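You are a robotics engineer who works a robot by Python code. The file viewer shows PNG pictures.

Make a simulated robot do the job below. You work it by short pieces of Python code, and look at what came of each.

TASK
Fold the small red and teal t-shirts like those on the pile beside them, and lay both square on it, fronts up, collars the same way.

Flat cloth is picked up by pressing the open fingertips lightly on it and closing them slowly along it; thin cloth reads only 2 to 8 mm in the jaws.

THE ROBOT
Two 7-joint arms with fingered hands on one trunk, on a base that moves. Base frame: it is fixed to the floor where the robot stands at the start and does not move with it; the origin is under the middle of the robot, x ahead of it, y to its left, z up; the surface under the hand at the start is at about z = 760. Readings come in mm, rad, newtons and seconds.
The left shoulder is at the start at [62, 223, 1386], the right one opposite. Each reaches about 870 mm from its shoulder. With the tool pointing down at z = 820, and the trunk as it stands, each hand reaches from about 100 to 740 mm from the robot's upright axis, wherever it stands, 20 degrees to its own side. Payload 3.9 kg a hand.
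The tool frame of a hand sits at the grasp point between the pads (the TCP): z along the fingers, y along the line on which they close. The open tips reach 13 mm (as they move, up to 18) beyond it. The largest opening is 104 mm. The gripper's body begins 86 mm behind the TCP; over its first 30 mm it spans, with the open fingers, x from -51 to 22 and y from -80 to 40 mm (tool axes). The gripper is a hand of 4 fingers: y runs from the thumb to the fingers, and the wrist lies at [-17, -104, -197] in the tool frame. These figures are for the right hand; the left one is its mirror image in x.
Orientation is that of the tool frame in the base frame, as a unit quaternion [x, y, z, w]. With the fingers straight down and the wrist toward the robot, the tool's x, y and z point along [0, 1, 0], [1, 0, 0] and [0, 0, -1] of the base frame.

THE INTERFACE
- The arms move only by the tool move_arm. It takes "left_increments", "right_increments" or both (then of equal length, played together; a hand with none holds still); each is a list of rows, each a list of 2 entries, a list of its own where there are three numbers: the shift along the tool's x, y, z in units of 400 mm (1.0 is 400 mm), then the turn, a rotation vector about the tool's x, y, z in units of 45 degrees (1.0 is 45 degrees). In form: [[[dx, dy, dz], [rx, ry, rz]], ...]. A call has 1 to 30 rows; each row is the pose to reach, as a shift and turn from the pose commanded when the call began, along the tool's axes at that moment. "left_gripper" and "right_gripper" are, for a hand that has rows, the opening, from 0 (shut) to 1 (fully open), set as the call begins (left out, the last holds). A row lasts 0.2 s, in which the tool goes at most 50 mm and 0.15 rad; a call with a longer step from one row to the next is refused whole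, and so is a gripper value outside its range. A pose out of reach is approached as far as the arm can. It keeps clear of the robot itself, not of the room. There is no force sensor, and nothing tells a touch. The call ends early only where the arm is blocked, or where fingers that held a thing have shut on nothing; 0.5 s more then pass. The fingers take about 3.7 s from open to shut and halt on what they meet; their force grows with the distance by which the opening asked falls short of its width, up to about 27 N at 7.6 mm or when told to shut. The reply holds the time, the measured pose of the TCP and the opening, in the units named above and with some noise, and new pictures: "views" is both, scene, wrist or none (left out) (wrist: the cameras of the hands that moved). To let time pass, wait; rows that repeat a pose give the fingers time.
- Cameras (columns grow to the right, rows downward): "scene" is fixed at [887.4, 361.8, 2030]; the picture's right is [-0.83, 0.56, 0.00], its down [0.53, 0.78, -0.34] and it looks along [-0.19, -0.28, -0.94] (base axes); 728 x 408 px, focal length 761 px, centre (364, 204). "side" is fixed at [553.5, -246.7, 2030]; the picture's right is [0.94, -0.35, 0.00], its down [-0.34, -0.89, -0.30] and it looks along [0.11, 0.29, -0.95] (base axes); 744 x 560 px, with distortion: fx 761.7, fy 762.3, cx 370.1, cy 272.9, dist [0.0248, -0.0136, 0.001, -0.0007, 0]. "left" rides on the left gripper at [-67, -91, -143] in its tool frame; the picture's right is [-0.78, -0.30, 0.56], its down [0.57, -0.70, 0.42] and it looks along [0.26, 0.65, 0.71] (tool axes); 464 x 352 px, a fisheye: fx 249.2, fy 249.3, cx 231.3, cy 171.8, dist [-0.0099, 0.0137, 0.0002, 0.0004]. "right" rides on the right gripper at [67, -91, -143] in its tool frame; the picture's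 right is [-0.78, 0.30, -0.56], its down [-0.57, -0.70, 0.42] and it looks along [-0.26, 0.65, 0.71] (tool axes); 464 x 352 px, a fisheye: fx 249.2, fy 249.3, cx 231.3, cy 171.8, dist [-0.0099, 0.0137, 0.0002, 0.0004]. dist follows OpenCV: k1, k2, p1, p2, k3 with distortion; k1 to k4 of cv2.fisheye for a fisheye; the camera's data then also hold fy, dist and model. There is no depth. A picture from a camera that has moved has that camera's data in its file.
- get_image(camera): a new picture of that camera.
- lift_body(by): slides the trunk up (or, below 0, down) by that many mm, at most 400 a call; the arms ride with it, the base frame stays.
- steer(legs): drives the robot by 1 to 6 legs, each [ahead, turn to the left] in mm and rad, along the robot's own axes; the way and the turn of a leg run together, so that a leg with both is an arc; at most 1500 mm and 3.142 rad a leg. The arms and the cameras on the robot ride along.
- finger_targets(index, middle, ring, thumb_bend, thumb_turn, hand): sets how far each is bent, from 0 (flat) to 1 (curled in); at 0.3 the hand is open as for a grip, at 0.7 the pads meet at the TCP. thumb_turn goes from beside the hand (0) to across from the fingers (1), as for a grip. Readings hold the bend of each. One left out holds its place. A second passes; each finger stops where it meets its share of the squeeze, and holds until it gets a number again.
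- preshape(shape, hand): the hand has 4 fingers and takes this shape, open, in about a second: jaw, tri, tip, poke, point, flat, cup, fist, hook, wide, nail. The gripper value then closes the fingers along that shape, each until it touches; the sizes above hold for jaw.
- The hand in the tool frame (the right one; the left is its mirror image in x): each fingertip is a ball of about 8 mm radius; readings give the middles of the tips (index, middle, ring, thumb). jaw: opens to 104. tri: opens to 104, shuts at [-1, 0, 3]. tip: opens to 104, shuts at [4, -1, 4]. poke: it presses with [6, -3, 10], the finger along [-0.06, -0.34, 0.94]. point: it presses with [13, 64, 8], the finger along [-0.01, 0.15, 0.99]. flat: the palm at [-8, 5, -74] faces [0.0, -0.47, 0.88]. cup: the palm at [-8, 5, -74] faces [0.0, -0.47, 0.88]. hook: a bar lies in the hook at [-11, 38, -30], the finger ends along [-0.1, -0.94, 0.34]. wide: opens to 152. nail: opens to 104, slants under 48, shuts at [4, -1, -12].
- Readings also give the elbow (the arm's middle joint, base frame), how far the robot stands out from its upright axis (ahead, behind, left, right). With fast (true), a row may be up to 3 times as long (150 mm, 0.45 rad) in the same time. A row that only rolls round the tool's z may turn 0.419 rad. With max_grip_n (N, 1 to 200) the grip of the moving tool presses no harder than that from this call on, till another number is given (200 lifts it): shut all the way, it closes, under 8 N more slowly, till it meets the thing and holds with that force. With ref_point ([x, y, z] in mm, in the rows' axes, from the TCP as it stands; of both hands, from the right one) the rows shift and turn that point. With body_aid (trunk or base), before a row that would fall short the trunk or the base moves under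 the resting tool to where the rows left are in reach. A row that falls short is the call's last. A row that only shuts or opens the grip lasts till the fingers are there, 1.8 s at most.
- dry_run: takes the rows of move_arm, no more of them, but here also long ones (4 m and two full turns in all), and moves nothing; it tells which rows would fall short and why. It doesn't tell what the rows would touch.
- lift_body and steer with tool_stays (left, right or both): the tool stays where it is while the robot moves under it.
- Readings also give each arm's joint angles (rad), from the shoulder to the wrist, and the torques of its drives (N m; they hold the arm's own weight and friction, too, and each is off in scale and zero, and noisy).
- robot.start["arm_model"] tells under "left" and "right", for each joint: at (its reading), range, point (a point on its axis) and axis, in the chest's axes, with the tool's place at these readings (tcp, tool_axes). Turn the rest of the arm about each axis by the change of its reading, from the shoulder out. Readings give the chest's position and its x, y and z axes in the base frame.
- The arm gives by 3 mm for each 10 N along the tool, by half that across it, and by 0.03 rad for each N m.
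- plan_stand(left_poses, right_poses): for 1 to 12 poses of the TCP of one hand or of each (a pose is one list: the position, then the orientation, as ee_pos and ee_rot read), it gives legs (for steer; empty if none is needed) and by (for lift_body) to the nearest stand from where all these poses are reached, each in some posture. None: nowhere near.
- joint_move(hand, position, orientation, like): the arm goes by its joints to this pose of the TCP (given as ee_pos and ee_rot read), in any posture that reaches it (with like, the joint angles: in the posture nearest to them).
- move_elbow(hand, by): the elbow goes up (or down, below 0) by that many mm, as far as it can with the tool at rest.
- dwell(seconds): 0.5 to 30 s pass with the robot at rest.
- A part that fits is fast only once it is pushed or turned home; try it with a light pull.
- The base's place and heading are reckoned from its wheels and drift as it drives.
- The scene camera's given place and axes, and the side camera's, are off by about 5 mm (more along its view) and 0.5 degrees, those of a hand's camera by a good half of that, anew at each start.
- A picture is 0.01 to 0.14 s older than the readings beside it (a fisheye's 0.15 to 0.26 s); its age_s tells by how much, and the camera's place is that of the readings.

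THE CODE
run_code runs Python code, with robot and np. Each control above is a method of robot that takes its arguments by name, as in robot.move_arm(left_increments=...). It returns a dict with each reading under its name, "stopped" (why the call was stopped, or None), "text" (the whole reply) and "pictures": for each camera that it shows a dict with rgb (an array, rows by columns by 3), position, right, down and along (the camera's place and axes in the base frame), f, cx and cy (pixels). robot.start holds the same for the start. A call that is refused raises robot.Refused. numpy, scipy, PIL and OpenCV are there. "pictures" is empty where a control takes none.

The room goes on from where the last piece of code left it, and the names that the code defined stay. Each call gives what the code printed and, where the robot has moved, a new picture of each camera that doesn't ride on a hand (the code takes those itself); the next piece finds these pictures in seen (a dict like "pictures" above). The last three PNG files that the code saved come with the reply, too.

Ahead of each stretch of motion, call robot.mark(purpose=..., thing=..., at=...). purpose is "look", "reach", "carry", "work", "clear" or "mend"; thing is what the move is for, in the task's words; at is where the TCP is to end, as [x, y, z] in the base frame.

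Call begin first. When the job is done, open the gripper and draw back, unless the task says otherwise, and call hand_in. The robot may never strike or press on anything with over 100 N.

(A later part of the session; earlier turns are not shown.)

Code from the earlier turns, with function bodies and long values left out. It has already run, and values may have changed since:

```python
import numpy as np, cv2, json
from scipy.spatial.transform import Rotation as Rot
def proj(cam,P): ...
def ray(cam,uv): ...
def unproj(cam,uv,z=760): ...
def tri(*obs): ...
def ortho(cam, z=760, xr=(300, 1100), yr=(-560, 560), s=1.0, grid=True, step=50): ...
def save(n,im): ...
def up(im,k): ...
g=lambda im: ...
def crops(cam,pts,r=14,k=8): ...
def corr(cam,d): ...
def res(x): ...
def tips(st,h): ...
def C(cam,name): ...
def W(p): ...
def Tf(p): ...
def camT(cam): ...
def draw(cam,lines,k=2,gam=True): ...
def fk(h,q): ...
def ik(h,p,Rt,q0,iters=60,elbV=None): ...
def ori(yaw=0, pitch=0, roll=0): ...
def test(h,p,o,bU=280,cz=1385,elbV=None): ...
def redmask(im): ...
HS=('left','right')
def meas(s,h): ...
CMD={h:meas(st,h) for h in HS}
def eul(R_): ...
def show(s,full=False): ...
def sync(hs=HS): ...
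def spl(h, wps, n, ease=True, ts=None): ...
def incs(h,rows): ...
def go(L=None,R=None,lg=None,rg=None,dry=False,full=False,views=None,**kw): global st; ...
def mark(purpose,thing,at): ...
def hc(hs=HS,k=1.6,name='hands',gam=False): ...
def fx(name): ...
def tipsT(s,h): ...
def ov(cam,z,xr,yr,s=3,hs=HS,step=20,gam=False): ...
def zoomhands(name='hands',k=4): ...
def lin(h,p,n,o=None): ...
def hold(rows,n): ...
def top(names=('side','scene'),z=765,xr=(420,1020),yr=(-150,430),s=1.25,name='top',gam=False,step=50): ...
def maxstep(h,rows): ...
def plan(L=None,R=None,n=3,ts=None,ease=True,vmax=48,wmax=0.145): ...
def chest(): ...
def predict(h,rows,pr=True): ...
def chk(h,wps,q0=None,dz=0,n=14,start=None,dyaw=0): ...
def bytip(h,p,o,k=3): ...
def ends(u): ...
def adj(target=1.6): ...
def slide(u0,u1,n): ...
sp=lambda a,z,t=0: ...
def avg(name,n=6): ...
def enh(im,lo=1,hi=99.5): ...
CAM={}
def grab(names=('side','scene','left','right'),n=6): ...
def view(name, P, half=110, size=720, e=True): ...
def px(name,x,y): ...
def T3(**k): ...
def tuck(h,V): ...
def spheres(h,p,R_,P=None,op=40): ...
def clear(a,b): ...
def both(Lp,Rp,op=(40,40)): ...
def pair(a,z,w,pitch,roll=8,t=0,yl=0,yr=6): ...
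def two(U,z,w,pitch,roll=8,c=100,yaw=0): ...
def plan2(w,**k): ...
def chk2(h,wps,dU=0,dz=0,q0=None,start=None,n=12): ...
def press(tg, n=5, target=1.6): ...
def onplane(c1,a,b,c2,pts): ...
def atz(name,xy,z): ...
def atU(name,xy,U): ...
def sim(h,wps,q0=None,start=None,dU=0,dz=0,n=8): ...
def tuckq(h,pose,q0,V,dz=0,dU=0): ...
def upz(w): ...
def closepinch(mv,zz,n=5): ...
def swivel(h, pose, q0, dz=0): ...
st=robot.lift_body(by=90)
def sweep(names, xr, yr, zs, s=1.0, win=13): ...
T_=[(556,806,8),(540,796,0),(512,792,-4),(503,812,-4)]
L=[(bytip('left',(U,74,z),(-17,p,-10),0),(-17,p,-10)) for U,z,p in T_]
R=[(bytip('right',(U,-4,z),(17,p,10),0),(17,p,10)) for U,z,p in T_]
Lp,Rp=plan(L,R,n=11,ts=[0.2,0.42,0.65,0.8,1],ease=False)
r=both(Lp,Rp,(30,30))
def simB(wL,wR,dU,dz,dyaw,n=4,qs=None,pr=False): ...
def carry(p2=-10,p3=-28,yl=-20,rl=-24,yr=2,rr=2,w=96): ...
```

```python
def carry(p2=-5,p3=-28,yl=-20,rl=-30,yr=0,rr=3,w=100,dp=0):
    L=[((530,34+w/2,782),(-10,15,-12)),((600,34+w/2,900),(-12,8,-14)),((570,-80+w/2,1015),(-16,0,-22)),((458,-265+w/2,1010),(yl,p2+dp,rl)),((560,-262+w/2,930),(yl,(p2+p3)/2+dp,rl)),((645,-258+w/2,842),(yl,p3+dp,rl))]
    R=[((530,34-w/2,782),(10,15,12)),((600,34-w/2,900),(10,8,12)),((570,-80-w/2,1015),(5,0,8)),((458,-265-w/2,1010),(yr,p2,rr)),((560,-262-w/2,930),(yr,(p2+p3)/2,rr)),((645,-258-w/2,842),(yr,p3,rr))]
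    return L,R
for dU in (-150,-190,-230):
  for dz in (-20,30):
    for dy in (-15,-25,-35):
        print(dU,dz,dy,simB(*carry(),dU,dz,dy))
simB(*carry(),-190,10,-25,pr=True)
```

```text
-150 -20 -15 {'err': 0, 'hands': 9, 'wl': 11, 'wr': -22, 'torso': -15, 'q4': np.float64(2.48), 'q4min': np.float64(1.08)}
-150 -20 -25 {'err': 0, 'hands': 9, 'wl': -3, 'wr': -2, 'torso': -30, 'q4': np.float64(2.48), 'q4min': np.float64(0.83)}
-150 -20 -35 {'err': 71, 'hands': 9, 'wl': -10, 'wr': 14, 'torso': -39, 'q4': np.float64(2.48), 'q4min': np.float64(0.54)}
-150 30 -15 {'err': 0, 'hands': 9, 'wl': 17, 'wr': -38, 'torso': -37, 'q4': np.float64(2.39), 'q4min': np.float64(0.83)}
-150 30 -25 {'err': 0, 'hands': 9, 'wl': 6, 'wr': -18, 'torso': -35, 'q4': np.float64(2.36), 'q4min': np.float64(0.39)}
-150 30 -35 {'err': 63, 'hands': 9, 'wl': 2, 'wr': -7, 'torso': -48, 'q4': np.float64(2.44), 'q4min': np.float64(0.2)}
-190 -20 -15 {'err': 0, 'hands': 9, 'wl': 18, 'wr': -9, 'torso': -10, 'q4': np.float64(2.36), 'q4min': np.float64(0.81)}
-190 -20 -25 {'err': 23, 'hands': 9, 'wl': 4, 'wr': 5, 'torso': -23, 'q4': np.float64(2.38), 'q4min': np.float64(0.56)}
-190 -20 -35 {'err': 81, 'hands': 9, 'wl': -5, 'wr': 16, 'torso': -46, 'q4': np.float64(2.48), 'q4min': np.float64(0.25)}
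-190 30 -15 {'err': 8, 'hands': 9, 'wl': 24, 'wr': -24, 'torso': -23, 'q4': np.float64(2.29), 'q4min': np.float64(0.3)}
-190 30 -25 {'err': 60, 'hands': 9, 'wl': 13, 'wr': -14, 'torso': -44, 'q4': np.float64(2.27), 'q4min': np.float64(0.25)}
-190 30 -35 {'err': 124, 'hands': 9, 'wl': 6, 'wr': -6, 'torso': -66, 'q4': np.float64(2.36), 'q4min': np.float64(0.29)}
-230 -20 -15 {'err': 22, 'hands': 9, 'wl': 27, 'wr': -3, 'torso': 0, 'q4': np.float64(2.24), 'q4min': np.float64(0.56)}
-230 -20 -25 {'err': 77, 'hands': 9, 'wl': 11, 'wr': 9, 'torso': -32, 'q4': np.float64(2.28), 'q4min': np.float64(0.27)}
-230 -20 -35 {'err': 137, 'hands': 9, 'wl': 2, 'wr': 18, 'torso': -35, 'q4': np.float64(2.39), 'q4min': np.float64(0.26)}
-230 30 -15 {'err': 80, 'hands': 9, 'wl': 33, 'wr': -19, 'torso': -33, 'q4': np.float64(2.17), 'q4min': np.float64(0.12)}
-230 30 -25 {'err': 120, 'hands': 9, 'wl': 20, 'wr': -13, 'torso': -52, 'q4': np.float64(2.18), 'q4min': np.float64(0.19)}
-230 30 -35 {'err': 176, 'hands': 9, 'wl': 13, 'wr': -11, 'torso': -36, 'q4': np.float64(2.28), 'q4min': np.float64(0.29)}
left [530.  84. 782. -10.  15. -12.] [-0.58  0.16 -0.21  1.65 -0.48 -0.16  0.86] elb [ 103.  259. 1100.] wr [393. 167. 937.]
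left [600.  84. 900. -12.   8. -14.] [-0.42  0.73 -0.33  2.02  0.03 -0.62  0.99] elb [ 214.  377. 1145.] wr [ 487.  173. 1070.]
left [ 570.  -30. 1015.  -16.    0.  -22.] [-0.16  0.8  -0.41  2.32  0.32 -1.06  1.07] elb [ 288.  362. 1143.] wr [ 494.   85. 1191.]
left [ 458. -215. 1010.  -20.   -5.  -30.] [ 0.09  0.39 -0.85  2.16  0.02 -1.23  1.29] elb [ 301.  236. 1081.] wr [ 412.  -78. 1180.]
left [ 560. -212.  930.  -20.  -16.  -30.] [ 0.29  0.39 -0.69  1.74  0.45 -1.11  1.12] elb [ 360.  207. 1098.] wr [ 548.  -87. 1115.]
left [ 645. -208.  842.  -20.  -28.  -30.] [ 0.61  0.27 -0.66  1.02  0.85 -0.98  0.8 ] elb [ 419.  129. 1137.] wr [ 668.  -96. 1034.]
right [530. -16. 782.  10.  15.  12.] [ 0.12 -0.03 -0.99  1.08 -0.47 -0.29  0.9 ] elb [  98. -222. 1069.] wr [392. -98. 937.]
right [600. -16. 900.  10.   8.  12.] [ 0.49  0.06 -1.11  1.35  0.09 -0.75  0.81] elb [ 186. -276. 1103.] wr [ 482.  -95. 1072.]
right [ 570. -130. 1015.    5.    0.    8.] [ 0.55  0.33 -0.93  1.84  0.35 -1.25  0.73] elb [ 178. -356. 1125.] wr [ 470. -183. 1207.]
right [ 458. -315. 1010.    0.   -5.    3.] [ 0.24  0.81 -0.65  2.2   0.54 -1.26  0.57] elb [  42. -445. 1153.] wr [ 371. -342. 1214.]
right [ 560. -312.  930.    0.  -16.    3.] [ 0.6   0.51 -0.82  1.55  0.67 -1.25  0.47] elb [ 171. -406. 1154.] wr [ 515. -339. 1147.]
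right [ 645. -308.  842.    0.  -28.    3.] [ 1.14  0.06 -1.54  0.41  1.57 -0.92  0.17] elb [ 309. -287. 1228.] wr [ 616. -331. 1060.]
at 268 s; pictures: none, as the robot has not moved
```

```python
mark('reach','folded red t-shirt',(500,-26,850))
st=robot.steer(legs=[[-165,0],[0,float(np.radians(-18))]],tool_stays='both');sync();show(st,True);print(chest())
print(st['text'][:1500])
grab(n=4)
save('b',np.hstack([enh(ortho(CAM[c],z=768,xr=(460,620),yr=(-70,140),s=3.4,step=20)) for c in ('left','right')]))
```

```text
t 275.1 stopped None chest z 1342.9
left [501.4  90.4 850.8] [-14.7   0.2  -7.1] d [0. 0. 0.] open 32.7 elb [ 130.  348. 1118.] bend [0.58, 0.58, 0.58, 0.57, 1.0]
   tips [[-9.6, 23.6, 3.7], [11.0, 24.2, 3.6], [32.6, 24.8, 1.2], [0.1, -23.3, 2.9]] tq [1.34, 1.96, 2.41, 7.52, -1.11, 0.59, 0.01] q [-0.569, 0.52, -0.459, 2.122, -0.129, -0.78, 0.735]
right [499.2 -31.1 851.4] [12.9 -0.1  6.9] d [0. 0. 0.] open 30.6 elb [ 115. -282. 1057.] bend [0.58, 0.57, 0.58, 0.59, 1.0]
   tips [[8.6, 23.5, 3.6], [-11.1, 24.5, 4.0], [-31.0, 23.1, 0.0], [-0.6, -24.3, 2.8]] tq [5.52, -5.46, 3.21, 8.86, -1.21, 0.95, -0.05] q [0.086, 0.211, -1.051, 1.716, -0.099, -0.969, 0.663]
(array([  90.439,   -2.31 , 1342.9  ]), array([[ 0.95 ,  0.313, -0.   ],
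       [-0.313,  0.95 ,  0.   ],
       [ 0.   , -0.   ,  1.   ]]))
time_s: 275.1
left_ee_pos: [485.8, 153.4, 850.8]
left_ee_rot: [0.75, 0.659, -0.045, 0.042]
left_opening: 32.7
left_shape: jaw
left_bend: [0.58, 0.58, 0.58, 0.57, 1.0]
left_fingertips: [[-9.6, 23.6, 3.7], [11.0, 24.2, 3.6], [32.6, 24.8, 1.2], [0.1, -23.3, 2.9]]
left_joint angles: [-0.569, 0.52, -0.459, 2.122, -0.129, -0.78, 0.735]
left_joint torques: [1.34, 1.96, 2.41, 7.52, -1.11, 0.59, 0.01]
left_elbow: [85.0, 361.9, 1117.9]
right_ee_pos: [499.1, 32.6, 851.4]
right_ee_rot: [0.571, 0.819, 0.034, -0.05]
right_opening: 30.6
right_shape: jaw
right_bend: [0.58, 0.57, 0.58, 0.59, 1.0]
right_fingertips: [[8.6, 23.5, 3.6], [-11.1, 24.5, 4.0], [-31.0, 23.1, 0.0], [-0.6, -24.3, 2.8]]
right_joint angles: [0.086, 0.211, -1.051, 1.716, -0.099, -0.969, 0.663]
right_joint torques: [5.52, -5.46, 3.21, 8.86, -1.21, 0.95, -0.05]
right_elbow: [149.9, -265.1, 1056.7]
trunk travel left (down, up): [-796.0, 144.0]
robot x, y, heading: [92.7, 9.6, -0.194]
stands out: [470.0, 240.0, 420.0, 330.0]
chest position: [90.0, 9.2, 1342.9]
chest axes: [[0.9818, -0.19, 0.0001], [0.19, 0.9818, -0.0001], [-0.0001, 0.0001, 1.0]]
at 275 s; pictures: scene, side, b.png
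```

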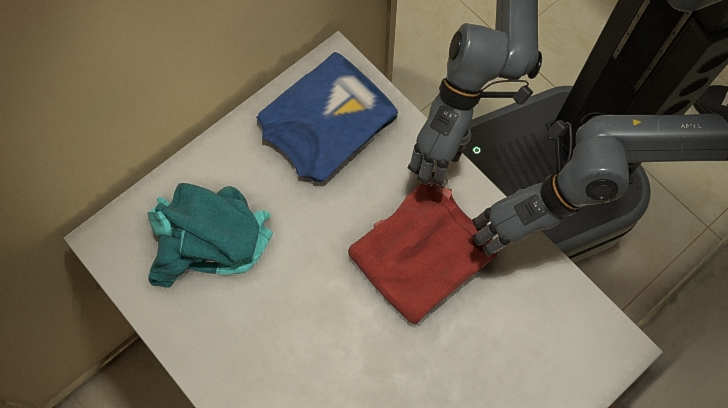

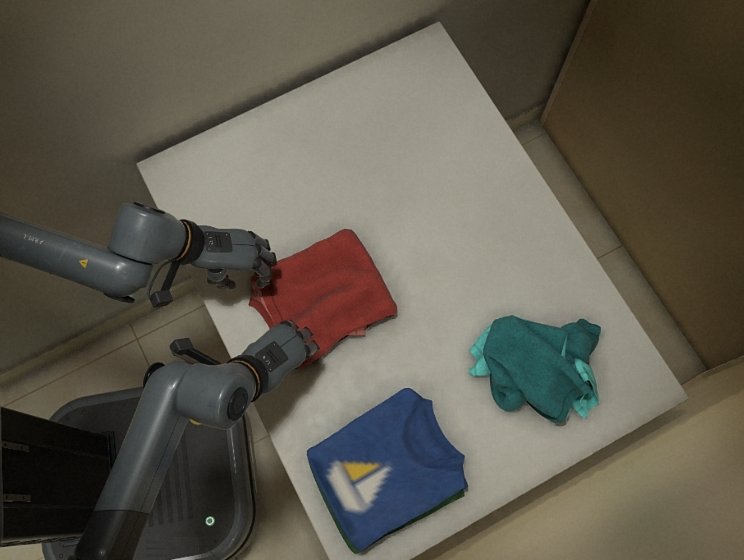

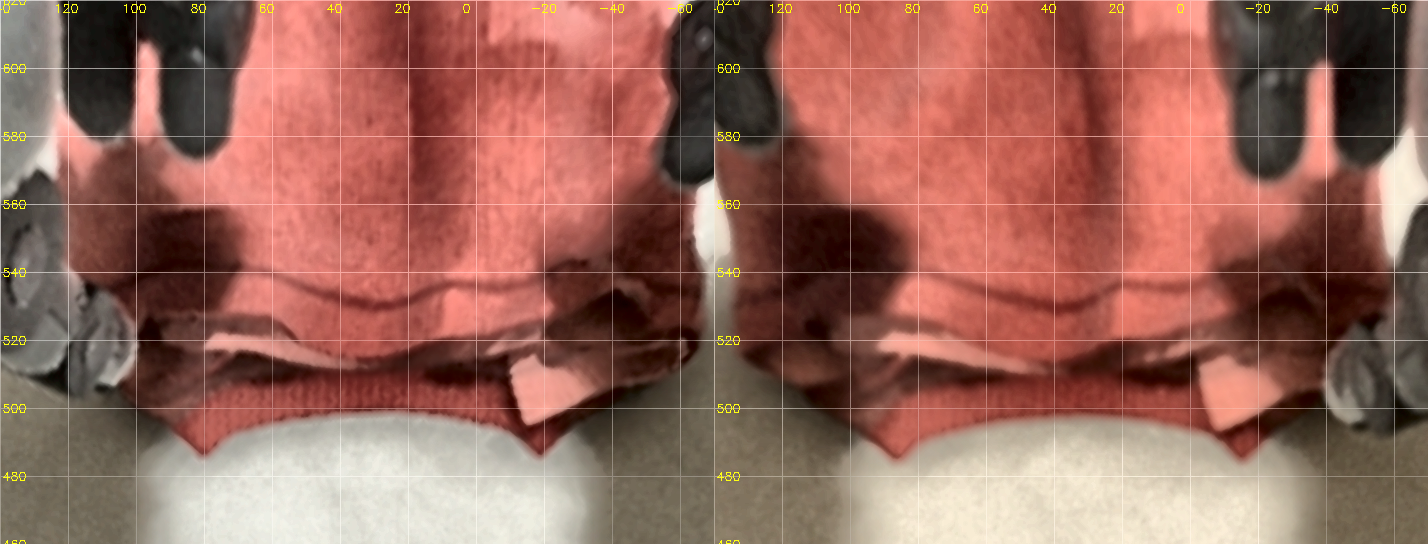

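```python
w=100
L=[((530,33+w/2,782),(-10,15,-12)),((560,10+w/2,900),(-12,8,-16)),((540,-80+w/2,1015),(-16,0,-22)),((458,-265+w/2,1010),(-20,-5,-31)),((560,-262+w/2,930),(-20,-16,-31)),((645,-258+w/2,842),(-20,-28,-32))]
R=[((530,33-w/2,782),(10,15,12)),((560,10-w/2,900),(10,8,11)),((540,-80-w/2,1015),(5,0,9)),((458,-265-w/2,1010),(0,-5,4)),((560,-262-w/2,930),(0,-16,4)),((645,-258-w/2,842),(0,-28,4))]
Lp,Rp=plan(L,R,n=28,vmax=200,wmax=1);print(len(Lp));print(both(Lp,Rp,(5,5)))
go(Lp,Rp,dry=True)
simB(L,R,0,0,0,pr=True)
```

```text
28
left 28 rows; max err 0.0 0.00 outer elbow [ 211.  373. 1119.] outer wrist [394. 166. 937.] end q [ 0.6   0.14 -0.62  1.03  0.76 -1.02  0.78]
right 28 rows; max err 0.0 0.00 outer elbow [  59. -426. 1124.] outer wrist [ 371. -345. 1213.] end q [ 0.81  0.24 -0.76  0.81  0.77 -1.17  0.24]
hands 17 (row 27) left wall 16 right wall -4 lowest body z 792
(np.float64(16.807303027230446), np.float64(16.03530369171972), np.float64(-4.236294395117206), np.float64(0.022309848581430917))
every row is in reach
left fingertips at the last pose, as now bent (base frame): [[685.0, -139.0, 833.0], [684.0, -121.0, 823.0], [685.0, -102.0, 815.0], [644.0, -121.0, 851.0]]
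right fingertips at the last pose, as now bent (base frame): [[696.0, -212.0, 829.0], [699.0, -232.0, 827.0], [702.0, -252.0, 830.0], [656.0, -227.0, 851.0]]
left [530.  83. 782. -10.  15. -12.] [-0.58  0.18 -0.32  1.7  -0.46 -0.21  0.81] elb [  99.  264. 1090.] wr [393. 166. 937.]
left [560.  60. 900. -12.   8. -16.] [-0.45  0.6  -0.44  2.13 -0.06 -0.68  0.9 ] elb [ 172.  361. 1114.] wr [ 448.  156. 1068.]
left [ 540.  -30. 1015.  -16.    0.  -22.] [-0.18  0.61 -0.52  2.4   0.19 -1.19  0.95] elb [ 249.  343. 1098.] wr [ 464.   85. 1191.]
left [ 458. -215. 1010.  -20.   -5.  -31.] [ 0.05  0.24 -0.91  2.14 -0.03 -1.27  1.17] elb [ 273.  219. 1058.] wr [ 413.  -75. 1178.]
left [ 560. -212.  930.  -20.  -16.  -31.] [ 0.27  0.22 -0.7   1.73  0.36 -1.17  1.03] elb [ 337.  192. 1073.] wr [ 547.  -84. 1112.]
left [ 645. -208.  842.  -20.  -28.  -32.] [ 0.6   0.13 -0.61  1.03  0.74 -1.03  0.77] elb [ 408.  129. 1118.] wr [ 669.  -90. 1030.]
right [530. -17. 782.  10.  15.  12.] [-0.03  0.06 -0.92  1.3  -0.49 -0.35  0.86] elb [  96. -233. 1053.] wr [392. -99. 937.]
right [560. -40. 900.  10.   8.  11.] [ 0.2   0.24 -1.01  1.72 -0.05 -0.88  0.75] elb [ 148. -301. 1066.] wr [ 442. -116. 1073.]
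right [ 540. -130. 1015.    5.    0.    9.] [ 0.27  0.4  -0.81  2.13  0.23 -1.36  0.7 ] elb [ 158. -352. 1085.] wr [ 440. -186. 1206.]
right [ 458. -315. 1010.    0.   -5.    4.] [-0.04  0.77 -0.4   2.35  0.51 -1.33  0.5 ] elb [  41. -425. 1127.] wr [ 371. -346. 1213.]
right [ 560. -312.  930.    0.  -16.    4.] [ 0.37  0.58 -0.61  1.77  0.59 -1.34  0.45] elb [ 170. -406. 1119.] wr [ 513. -343. 1146.]
right [ 645. -308.  842.    0.  -28.    4.] [ 0.81  0.24 -0.76  0.81  0.77 -1.17  0.24] elb [ 308. -327. 1164.] wr [ 644. -339. 1063.]
at 275 s; pictures: scene, side
```

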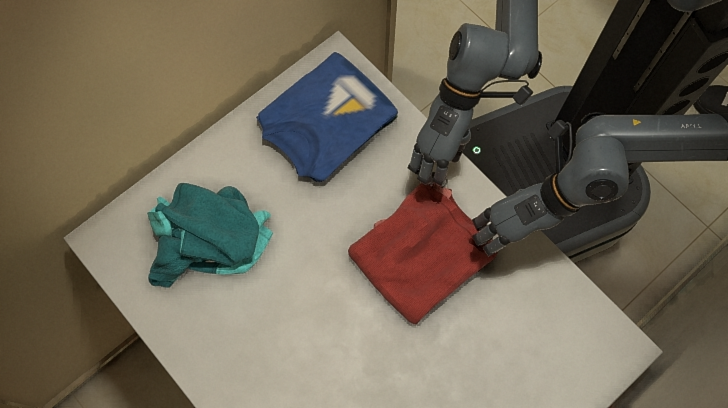

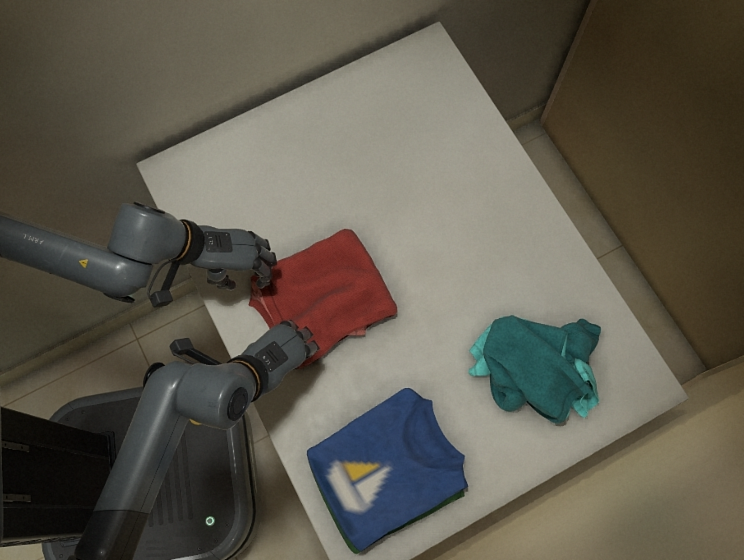

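```python
def bythumb(h,p,o,op): return np.array(p,float)-ori(*o)@np.array([0,-(op/2+8),3])
oL=(-10,12,-12);oR=(10,12,12)
T_=[(472,800),(480,779),(495,775),(496,769.5)]
L=[(bythumb('left',(U,86,z),oL,39),oL) for U,z in T_];R=[(bythumb('right',(U,-20,z),oR,39),oR) for U,z in T_]
Lp,Rp=plan(L,R,n=9,ts=[0.45,0.65,0.85,1]);r=both(Lp,Rp,(39,39));print(r)
if r[0]>12 and r[1]>20 and r[2]>20 and r[3]<3:
    mark('reach','folded red t-shirt',R[-1][0])
    go(Lp,Rp,lg=0.38,rg=0.38,full=True);print(tipsT(st,'left').round(),tipsT(st,'right').round())
    grab(('left','right'),n=2)
    save('a',np.hstack([view('left',CMD['left'][0],80),view('right',CMD['right'][0],80)]))
    save('b',np.hstack([view('right',CMD['left'][0],80),view('left',CMD['right'][0],80)]))
```

```text
left 9 rows; max err 0.0 0.00 outer elbow [ 121.  343. 1117.] outer wrist [393. 163. 943.] end q [-0.58  0.22 -0.35  1.73 -0.41 -0.28  0.81]
right 9 rows; max err 0.0 0.00 outer elbow [ 109. -281. 1057.] outer wrist [369. -97. 974.] end q [-0.01  0.09 -0.97  1.32 -0.42 -0.42  0.85]
hands 22 (row 5) left wall 46 right wall 150 lowest body z 786
(np.float64(21.596480493968585), np.float64(46.31107648434693), np.float64(149.60962459222964), np.float64(0.02298238369571148))
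t 277.9 stopped None chest z 1342.9
left [521.7  82.  778.5] [-10.1  12.1 -12.1] d [-0.3 -0.1  0.4] open 39.5 elb [ 101.  272. 1092.] bend [0.55, 0.55, 0.55, 0.54, 1.0]
   tips [[-8.8, 26.5, 4.0], [10.8, 26.9, 4.2], [32.4, 26.0, 1.8], [-0.6, -28.3, 3.0]] tq [0.4, 1.32, 0.8, 7.34, -0.66, 0.63, 0.03] q [-0.579, 0.216, -0.347, 1.73, -0.394, -0.276, 0.785]
right [522.1 -15.8 779.9] [ 9.9 11.9 12.1] d [0.1 0.3 1.8] open 40.9 elb [  99. -241. 1053.] bend [0.55, 0.55, 0.55, 0.52, 1.0]
   tips [[8.9, 26.9, 4.5], [-10.9, 28.4, 4.0], [-31.7, 26.3, 0.6], [0.3, -29.6, 1.7]] tq [3.81, -6.73, 1.26, 7.13, -0.89, 0.81, -0.02] q [-0.016, 0.086, -0.96, 1.33, -0.408, -0.429, 0.833]
[[546.  68. 782.]
 [551.  87. 778.]
 [554. 108. 776.]
 [495.  86. 770.]] [[547.  -2. 783.]
 [552. -20. 780.]
 [554. -41. 778.]
 [494. -20. 772.]]
at 278 s; pictures: scene, side, a.png, b.png
```

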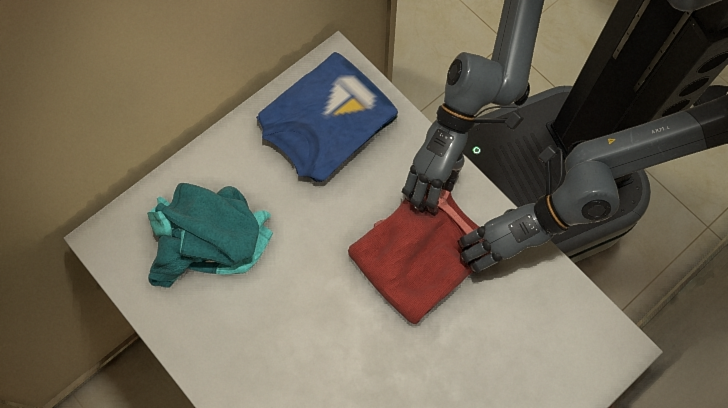

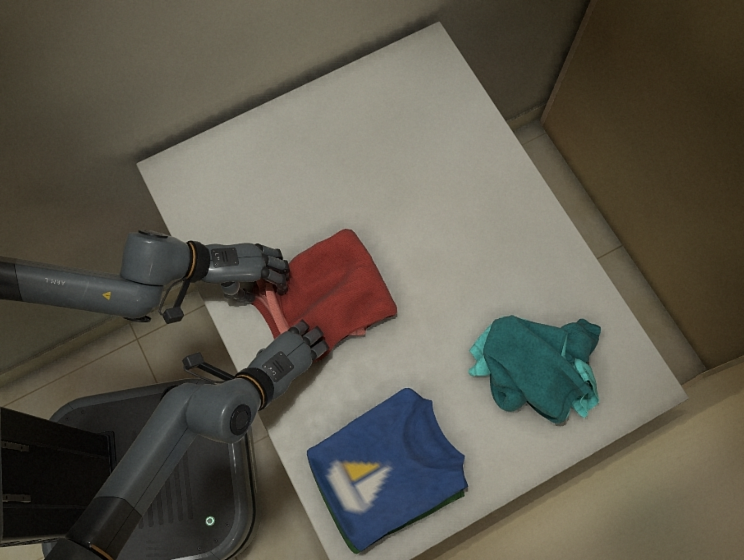

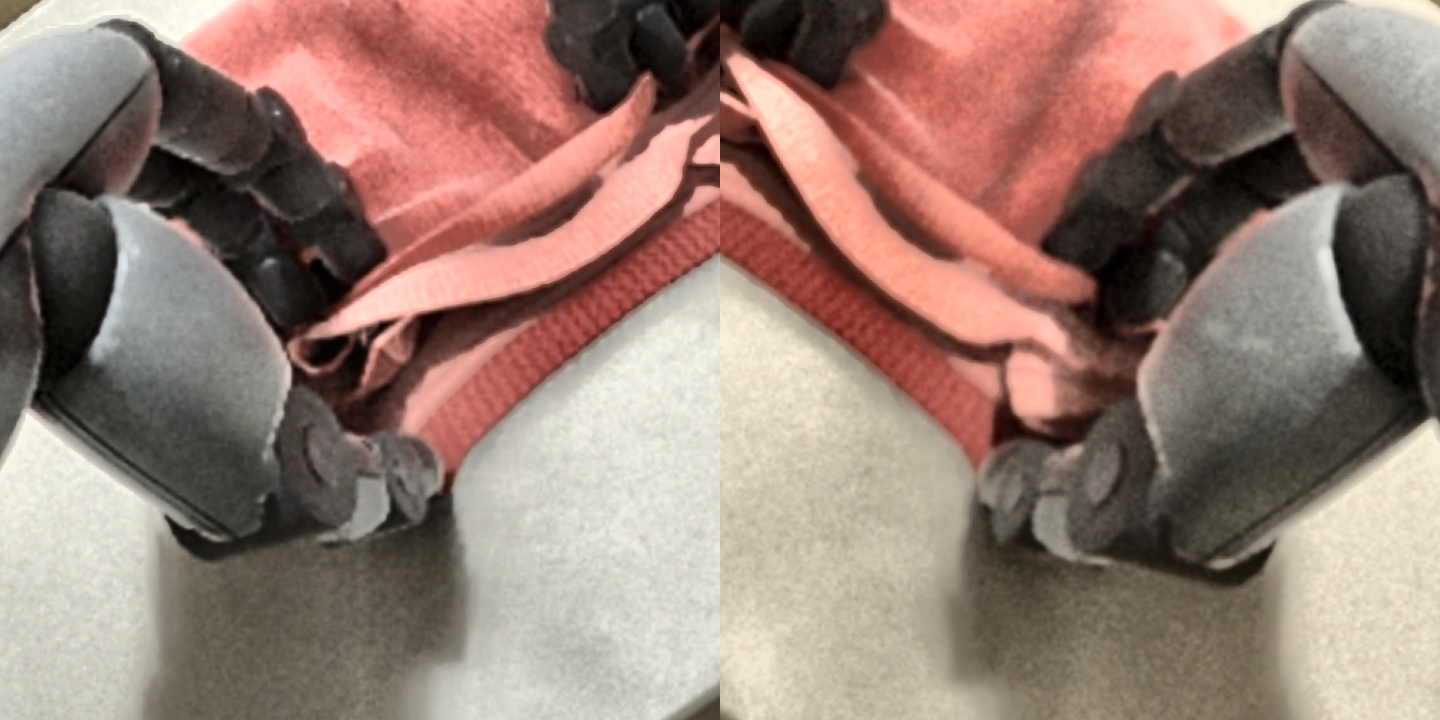

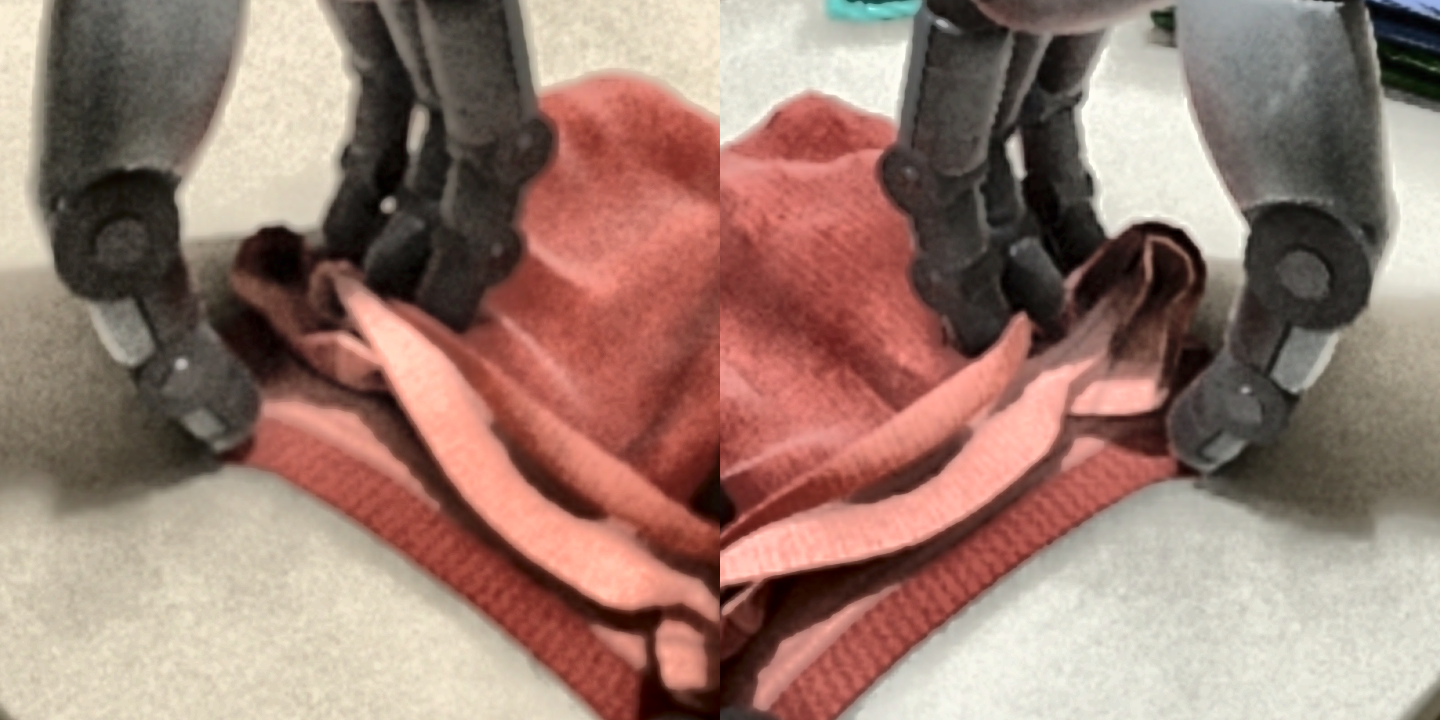

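```python
def closestack(op0,zt,p0,p1,drag=6,n=7):
    rows={}
    for h in HS:
        yw,_,rl=eul(CMD[h][1]);f0=CMD[h][0]+CMD[h][1]@np.array([0,op0/2+8,4]);y=np.array([np.cos(np.radians(yw)),np.sin(np.radians(yw)),0]);out=[]
        for k in range(1,n+1):
            op=max(op0-5.6*(k-0.3),4);R_=ori(yw,p0+(p1-p0)*k/n,rl)
            p=f0-y*drag*k/n-R_@np.array([0,op/2+8,4]);p[2]=zt[h]+0.25*k-(R_@np.array([0,-(op/2+8),3]))[2];out.append((p,R_))
        rows[h]=hold(out,2)
    return rows['left'],rows['right']
Lp,Rp=closestack(39,{'left':767.8,'right':769.2},12,22);r=both(Lp,Rp,(10,10));print(r,Lp[-1][0],Rp[-1][0])
if r[0]>12 and r[1]>20 and r[2]>20 and r[3]<3:
    mark('work','folded red t-shirt: pinch the collar end',Rp[-1][0])
    go(Lp,Rp,lg=0,rg=0,full=True)
    grab(('left','right'),n=2)
    save('b',np.hstack([view('right',CMD['left'][0],80),view('left',CMD['right'][0],80)]))
```

```text
left 9 rows; max err 0.0 0.00 outer elbow [  98.  264. 1091.] outer wrist [378. 166. 912.] end q [-0.6   0.01 -0.21  1.61 -0.53  0.01  0.68]
right 9 rows; max err 0.0 0.00 outer elbow [  95. -235. 1052.] outer wrist [ 378. -100.  913.] end q [-0.17 -0.09 -0.72  1.18 -0.75 -0.09  0.81]
hands 22 (row 0) left wall 125 right wall 194 lowest body z 781
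(np.float64(22.352364680688382), np.float64(124.60307154538185), np.float64(193.54493518596053), np.float64(0.0013901756994944613)) [532.806  80.143 776.017] [532.806 -14.143 777.417]
t 280.5 stopped None chest z 1342.9
left [533.4  79.2 779.5] [ -9.8  22.4 -12.1] d [ 0.6 -1.   3.5] open 0.0 elb [  85.  217. 1088.] bend [0.69, 0.69, 0.72, 0.68, 1.0]
   tips [[-6.9, 6.2, 5.7], [10.2, 6.8, 5.0], [28.3, 1.7, 1.3], [0.4, -12.8, 2.4]] tq [-1.78, -0.21, 0.46, 3.63, -0.49, -0.28, -0.18] q [-0.606, 0.002, -0.206, 1.616, -0.524, 0.014, 0.675]
right [534.2 -12.9 781.9] [10.1 22.7 11.9] d [1.4 1.3 4.5] open 0.0 elb [  77. -184. 1057.] bend [0.68, 0.69, 0.71, 0.69, 1.0]
   tips [[6.9, 4.7, 5.1], [-10.9, 9.1, 3.8], [-30.0, 1.6, 1.4], [0.1, -10.4, 2.4]] tq [1.5, -5.63, -0.93, 4.11, -0.43, -0.19, -0.17] q [-0.173, -0.091, -0.717, 1.182, -0.822, -0.079, 0.876]
at 281 s; pictures: scene, side, b.png
```

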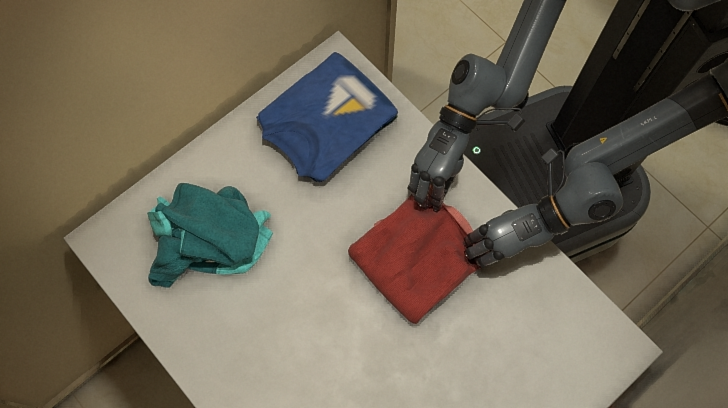

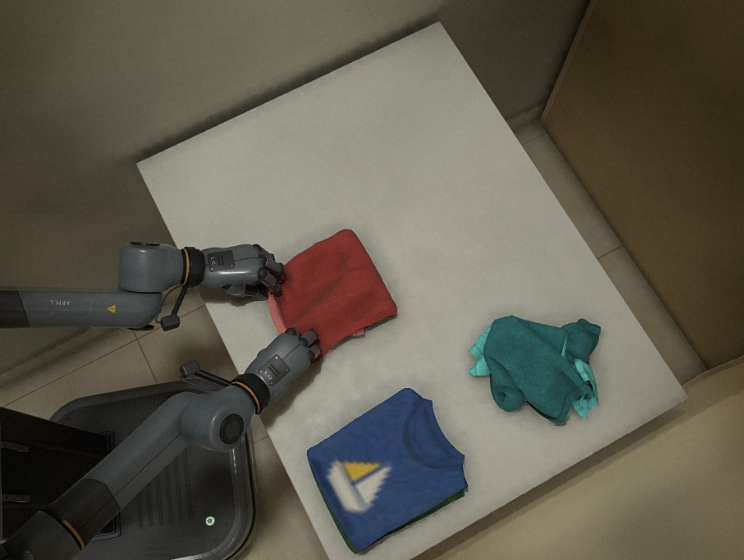

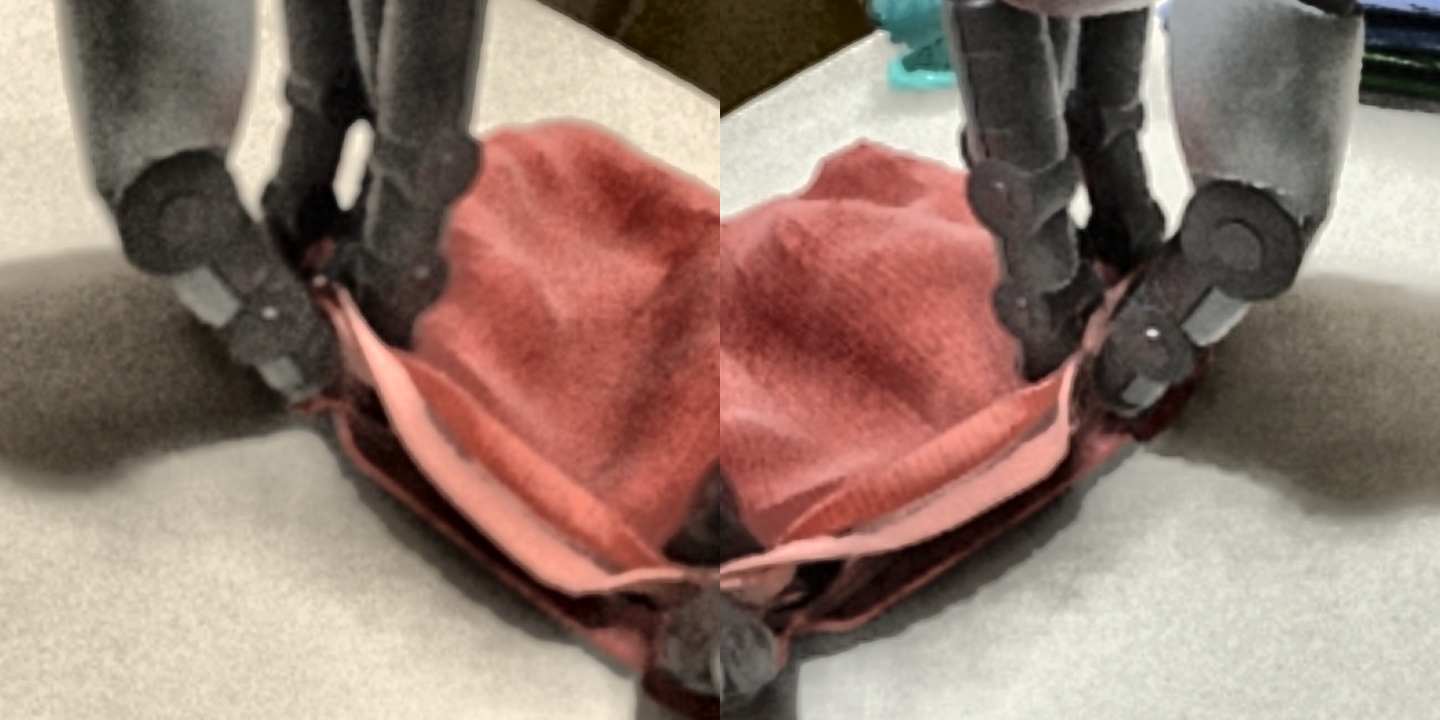

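```python
L=[((535,80,800),(-10,20,-12)),((545,80,835),(-10,16,-13))];R=[((535,-15,800),(10,20,12)),((545,-16,835),(10,16,12))]
Lp,Rp=plan(L,R,n=5);r=both(Lp,Rp,(5,5));print(r)
mark('carry','folded red t-shirt',(545,-16,835))
go(Lp,Rp,full=True)
grab(('left','right'),n=2)
save('b',np.hstack([view('right',CMD['left'][0]-[0,20,25],100),view('left',CMD['right'][0]-[0,-20,25],100)]))
hc()
```

```text
left 5 rows; max err 0.0 0.00 outer elbow [ 105.  295. 1098.] outer wrist [406. 166. 987.] end q [-0.59  0.3  -0.36  1.88 -0.38 -0.34  0.83]
right 5 rows; max err 0.0 0.00 outer elbow [ 114. -273. 1056.] outer wrist [ 384. -100.  938.] end q [ 0.08  0.18 -1.03  1.47 -0.41 -0.51  0.95]
hands 24 (row 2) left wall 94 right wall 152 lowest body z 788
(np.float64(24.44045307282903), np.float64(93.5948298846655), np.float64(152.2763925278171), np.float64(0.02158402000845824))
t 282.4 stopped None chest z 1343.4
left [545.1  79.3 834.3] [ -9.8  15.8 -13.1] d [ 0.1 -0.7 -0.7] open 0.0 elb [ 104.  291. 1098.] bend [0.68, 0.7, 0.72, 0.69, 1.0]
   tips [[-6.4, 7.8, 4.6], [10.2, 6.8, 5.0], [28.3, 1.7, 1.3], [-0.3, -9.8, 2.6]] tq [0.03, 1.17, 2.17, 7.67, -1.02, 0.82, -0.05] q [-0.59, 0.284, -0.353, 1.885, -0.365, -0.337, 0.808]
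right [544.9 -16.1 835.2] [10.1 16.1 12. ] d [-0.1 -0.1  0.2] open 0.0 elb [ 119. -280. 1058.] bend [0.68, 0.7, 0.71, 0.69, 1.0]
   tips [[6.9, 4.7, 5.1], [-10.9, 9.1, 3.8], [-28.5, 0.4, 0.4], [-1.9, -9.7, 3.2]] tq [5.4, -5.38, 3.96, 8.36, -1.24, 0.86, -0.11] q [0.098, 0.204, -1.061, 1.478, -0.421, -0.51, 1.004]
at 283 s; pictures: scene, side, b.png, hands.png
```

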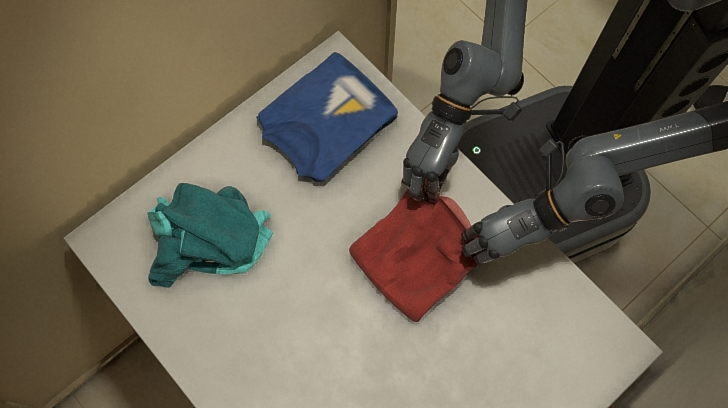

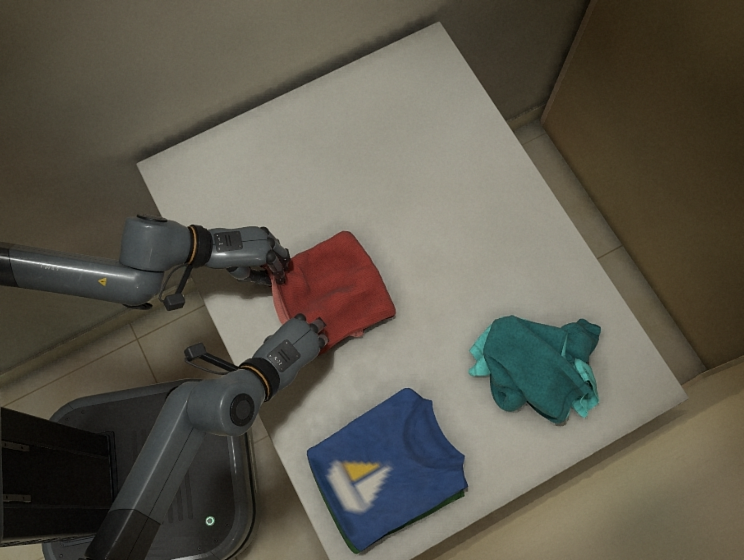

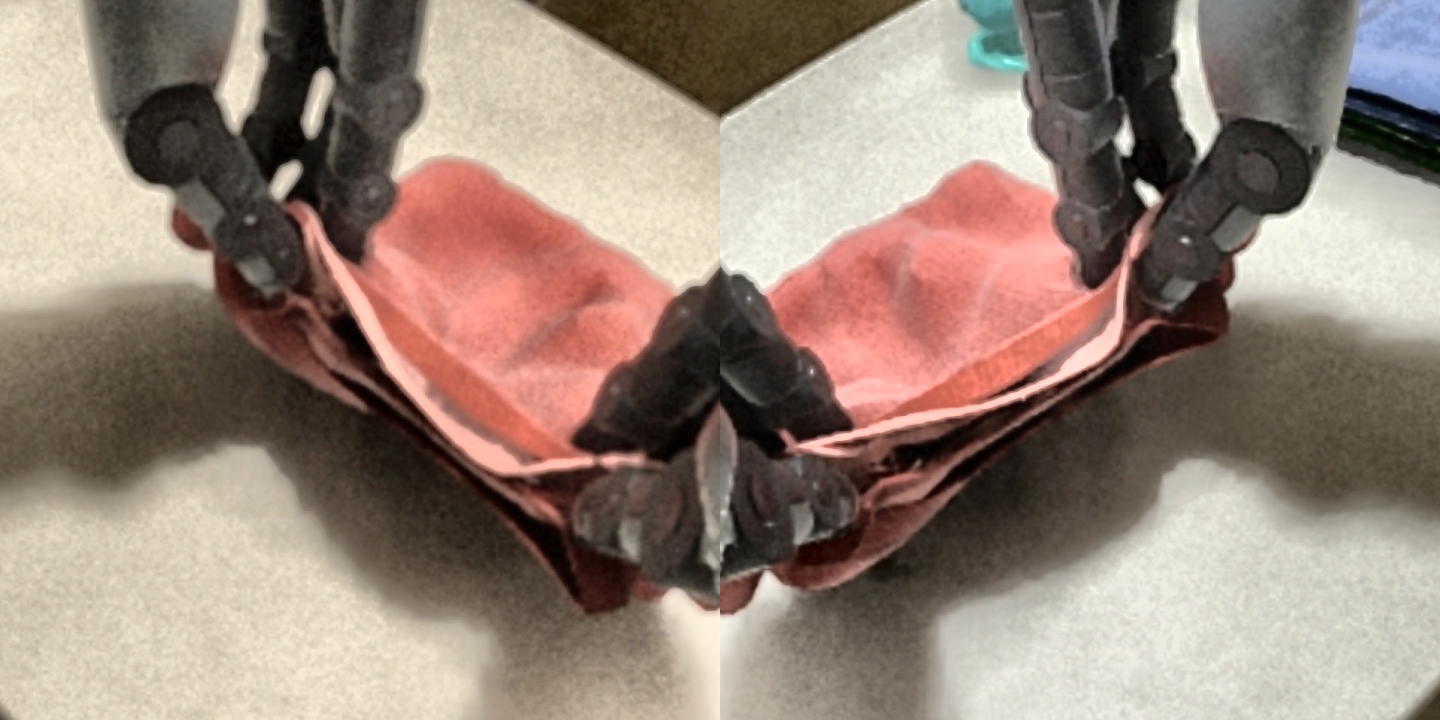

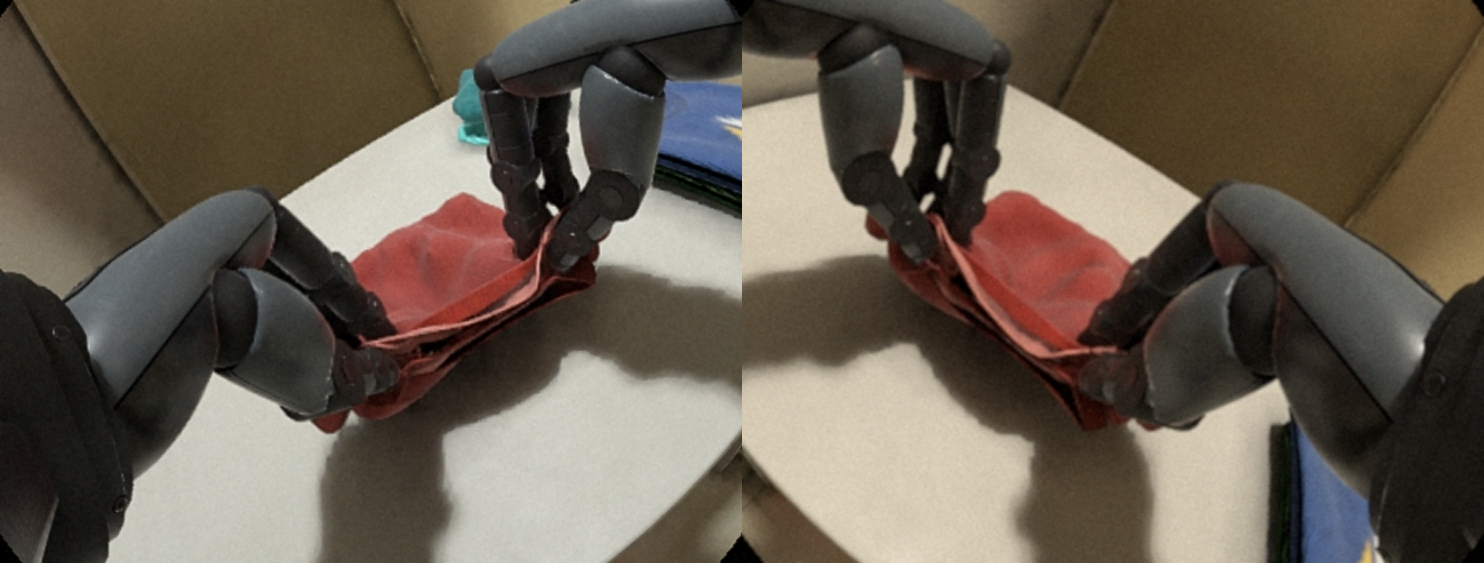

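```python
w=98
def cw(h): return (tuple(CMD[h][0]),tuple(eul(CMD[h][1])))
L=[((590,5+w/2,930),(-12,6,-17)),((560,-80+w/2,1020),(-16,0,-23)),((460,-265+w/2,1020),(-20,-5,-32)),((560,-262+w/2,930),(-20,-16,-32)),((645,-258+w/2,842),(-20,-28,-33))]
R=[((590,5-w/2,930),(9,6,11)),((560,-80-w/2,1020),(5,0,9)),((460,-265-w/2,1020),(0,-5,4)),((560,-262-w/2,930),(0,-16,4)),((645,-258-w/2,842),(0,-28,4))]
print(simB([cw('left')]+L,[cw('right')]+R,0,0,0))
for E,q in swivel('right',CMD['right'],st['right_joint angles'])[::4]:
    print(E.round(),simB([cw('left')]+L,[cw('right')]+R,0,0,0,qs={'left':st['left_joint angles'],'right':q}))
```

```text
{'err': 0, 'hands': 18, 'wl': 26, 'wr': -22, 'torso': 3, 'q4': np.float64(2.38), 'q4min': np.float64(0.83)}
[ 353. -334. 1235.] {'err': 266, 'hands': 18, 'wl': 26, 'wr': -84, 'torso': 15, 'q4': np.float64(2.36), 'q4min': np.float64(0.57)}
[ 332. -352. 1211.] {'err': 266, 'hands': 18, 'wl': 26, 'wr': -84, 'torso': 15, 'q4': np.float64(2.36), 'q4min': np.float64(0.57)}
[ 309. -364. 1187.] {'err': 0, 'hands': 18, 'wl': 26, 'wr': -99, 'torso': 15, 'q4': np.float64(2.37), 'q4min': np.float64(0.88)}
[ 283. -370. 1164.] {'err': 0, 'hands': 18, 'wl': 26, 'wr': -114, 'torso': 15, 'q4': np.float64(2.39), 'q4min': np.float64(0.89)}
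[ 257. -370. 1141.] {'err': 0, 'hands': 18, 'wl': 26, 'wr': -116, 'torso': 15, 'q4': np.float64(2.41), 'q4min': np.float64(0.91)}
[ 230. -365. 1120.] {'err': 0, 'hands': 18, 'wl': 26, 'wr': -104, 'torso': 15, 'q4': np.float64(2.42), 'q4min': np.float64(0.91)}
[ 203. -355. 1101.] {'err': 0, 'hands': 18, 'wl': 26, 'wr': -83, 'torso': 15, 'q4': np.float64(2.42), 'q4min': np.float64(0.9)}
[ 178. -340. 1085.] {'err': 0, 'hands': 18, 'wl': 26, 'wr': -75, 'torso': 15, 'q4': np.float64(2.41), 'q4min': np.float64(0.89)}
[ 154. -321. 1072.] {'err': 0, 'hands': 18, 'wl': 26, 'wr': -56, 'torso': 15, 'q4': np.float64(2.4), 'q4min': np.float64(0.87)}
[ 133. -299. 1063.] {'err': 0, 'hands': 18, 'wl': 26, 'wr': -39, 'torso': 15, 'q4': np.float64(2.39), 'q4min': np.float64(0.85)}
[ 115. -274. 1056.] {'err': 0, 'hands': 18, 'wl': 26, 'wr': -16, 'torso': -3, 'q4': np.float64(2.37), 'q4min': np.float64(0.83)}
[ 100. -248. 1053.] {'err': 0, 'hands': 18, 'wl': 26, 'wr': 11, 'torso': -23, 'q4': np.float64(2.36), 'q4min': np.float64(0.79)}
[  87. -220. 1053.] {'err': 0, 'hands': 18, 'wl': 26, 'wr': 38, 'torso': -39, 'q4': np.float64(2.36), 'q4min': np.float64(0.76)}
[  78. -192. 1056.] {'err': 0, 'hands': 18, 'wl': 26, 'wr': 38, 'torso': -48, 'q4': np.float64(2.36), 'q4min': np.float64(0.72)}
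[  73. -164. 1062.] {'err': 0, 'hands': 18, 'wl': 26, 'wr': 38, 'torso': -66, 'q4': np.float64(2.36), 'q4min': np.float64(0.69)}
[  70. -136. 1071.] {'err': 0, 'hands': 18, 'wl': 26, 'wr': 38, 'torso': -66, 'q4': np.float64(2.36), 'q4min': np.float64(0.65)}
[  71. -109. 1082.] {'err': 0, 'hands': 18, 'wl': 26, 'wr': 38, 'torso': -66, 'q4': np.float64(2.36), 'q4min': np.float64(0.65)}
at 283 s; pictures: none, as the robot has not moved
```

```python
L=[((590,5+w/2,930),(-12,6,-17)),((560,-80+w/2,1020),(-16,0,-23)),((485,-215+w/2,1028),(-19,-3,-30))]
R=[((590,5-w/2,930),(9,6,11)),((560,-80-w/2,1020),(5,0,9)),((485,-215-w/2,1028),(1,-3,5))]
Lp,Rp=plan(L,R,n=14);r=both(Lp,Rp,(5,5));print(r)
if r[0]>12 and r[1]>18 and r[2]>15 and r[3]<3:
    mark('carry','folded red t-shirt',(485,-264,1028))
    go(Lp,Rp,full=True)
    grab(n=2);P=(500,-230,900)
    save('a',np.hstack([view('side',P,200),view('scene',P,200)]))
    hc()
```

```text
left 14 rows; max err 0.0 0.00 outer elbow [ 219.  366. 1114.] outer wrist [415. 166. 998.] end q [ 0.02  0.36 -0.81  2.27  0.04 -1.27  1.14]
right 14 rows; max err 0.0 0.00 outer elbow [  85. -445. 1140.] outer wrist [ 391. -300. 1228.] end q [ 0.14  0.82 -0.6   2.35  0.47 -1.32  0.69]
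hands 26 (row 0) left wall 23 right wall 19 lowest body z 853
(np.float64(25.6060506161879), np.float64(23.286244118434638), np.float64(18.823344619364647), np.float64(0.01998343335474517))
t 286.7 stopped None chest z 1342.9
left [ 485.5 -166.1 1028.2] [-19.1  -2.8 -29.9] d [ 0.5 -0.1  0.2] open 0.0 elb [ 279.  257. 1066.] bend [0.68, 0.7, 0.72, 0.69, 1.0]
   tips [[-6.4, 7.8, 4.6], [10.2, 6.8, 5.0], [28.3, 1.7, 1.3], [-0.3, -9.8, 2.6]] tq [6.36, -1.08, 2.79, 8.24, -1.15, 0.67, 0.0] q [0.026, 0.363, -0.815, 2.269, 0.042, -1.274, 1.133]
right [ 484.9 -263.7 1027.9] [ 1.1 -2.6  5. ] d [-0.1  0.3 -0.1] open 0.0 elb [  83. -440. 1135.] bend [0.69, 0.7, 0.72, 0.69, 1.0]
   tips [[6.9, 3.6, 5.0], [-10.9, 9.1, 3.8], [-28.5, 0.4, 0.4], [-1.2, -8.9, 3.2]] tq [6.94, 4.53, 9.15, 6.32, -1.45, 0.7, -0.07] q [0.124, 0.799, -0.583, 2.356, 0.463, -1.326, 0.672]
at 288 s; pictures: scene, side, a.png, hands.png
```

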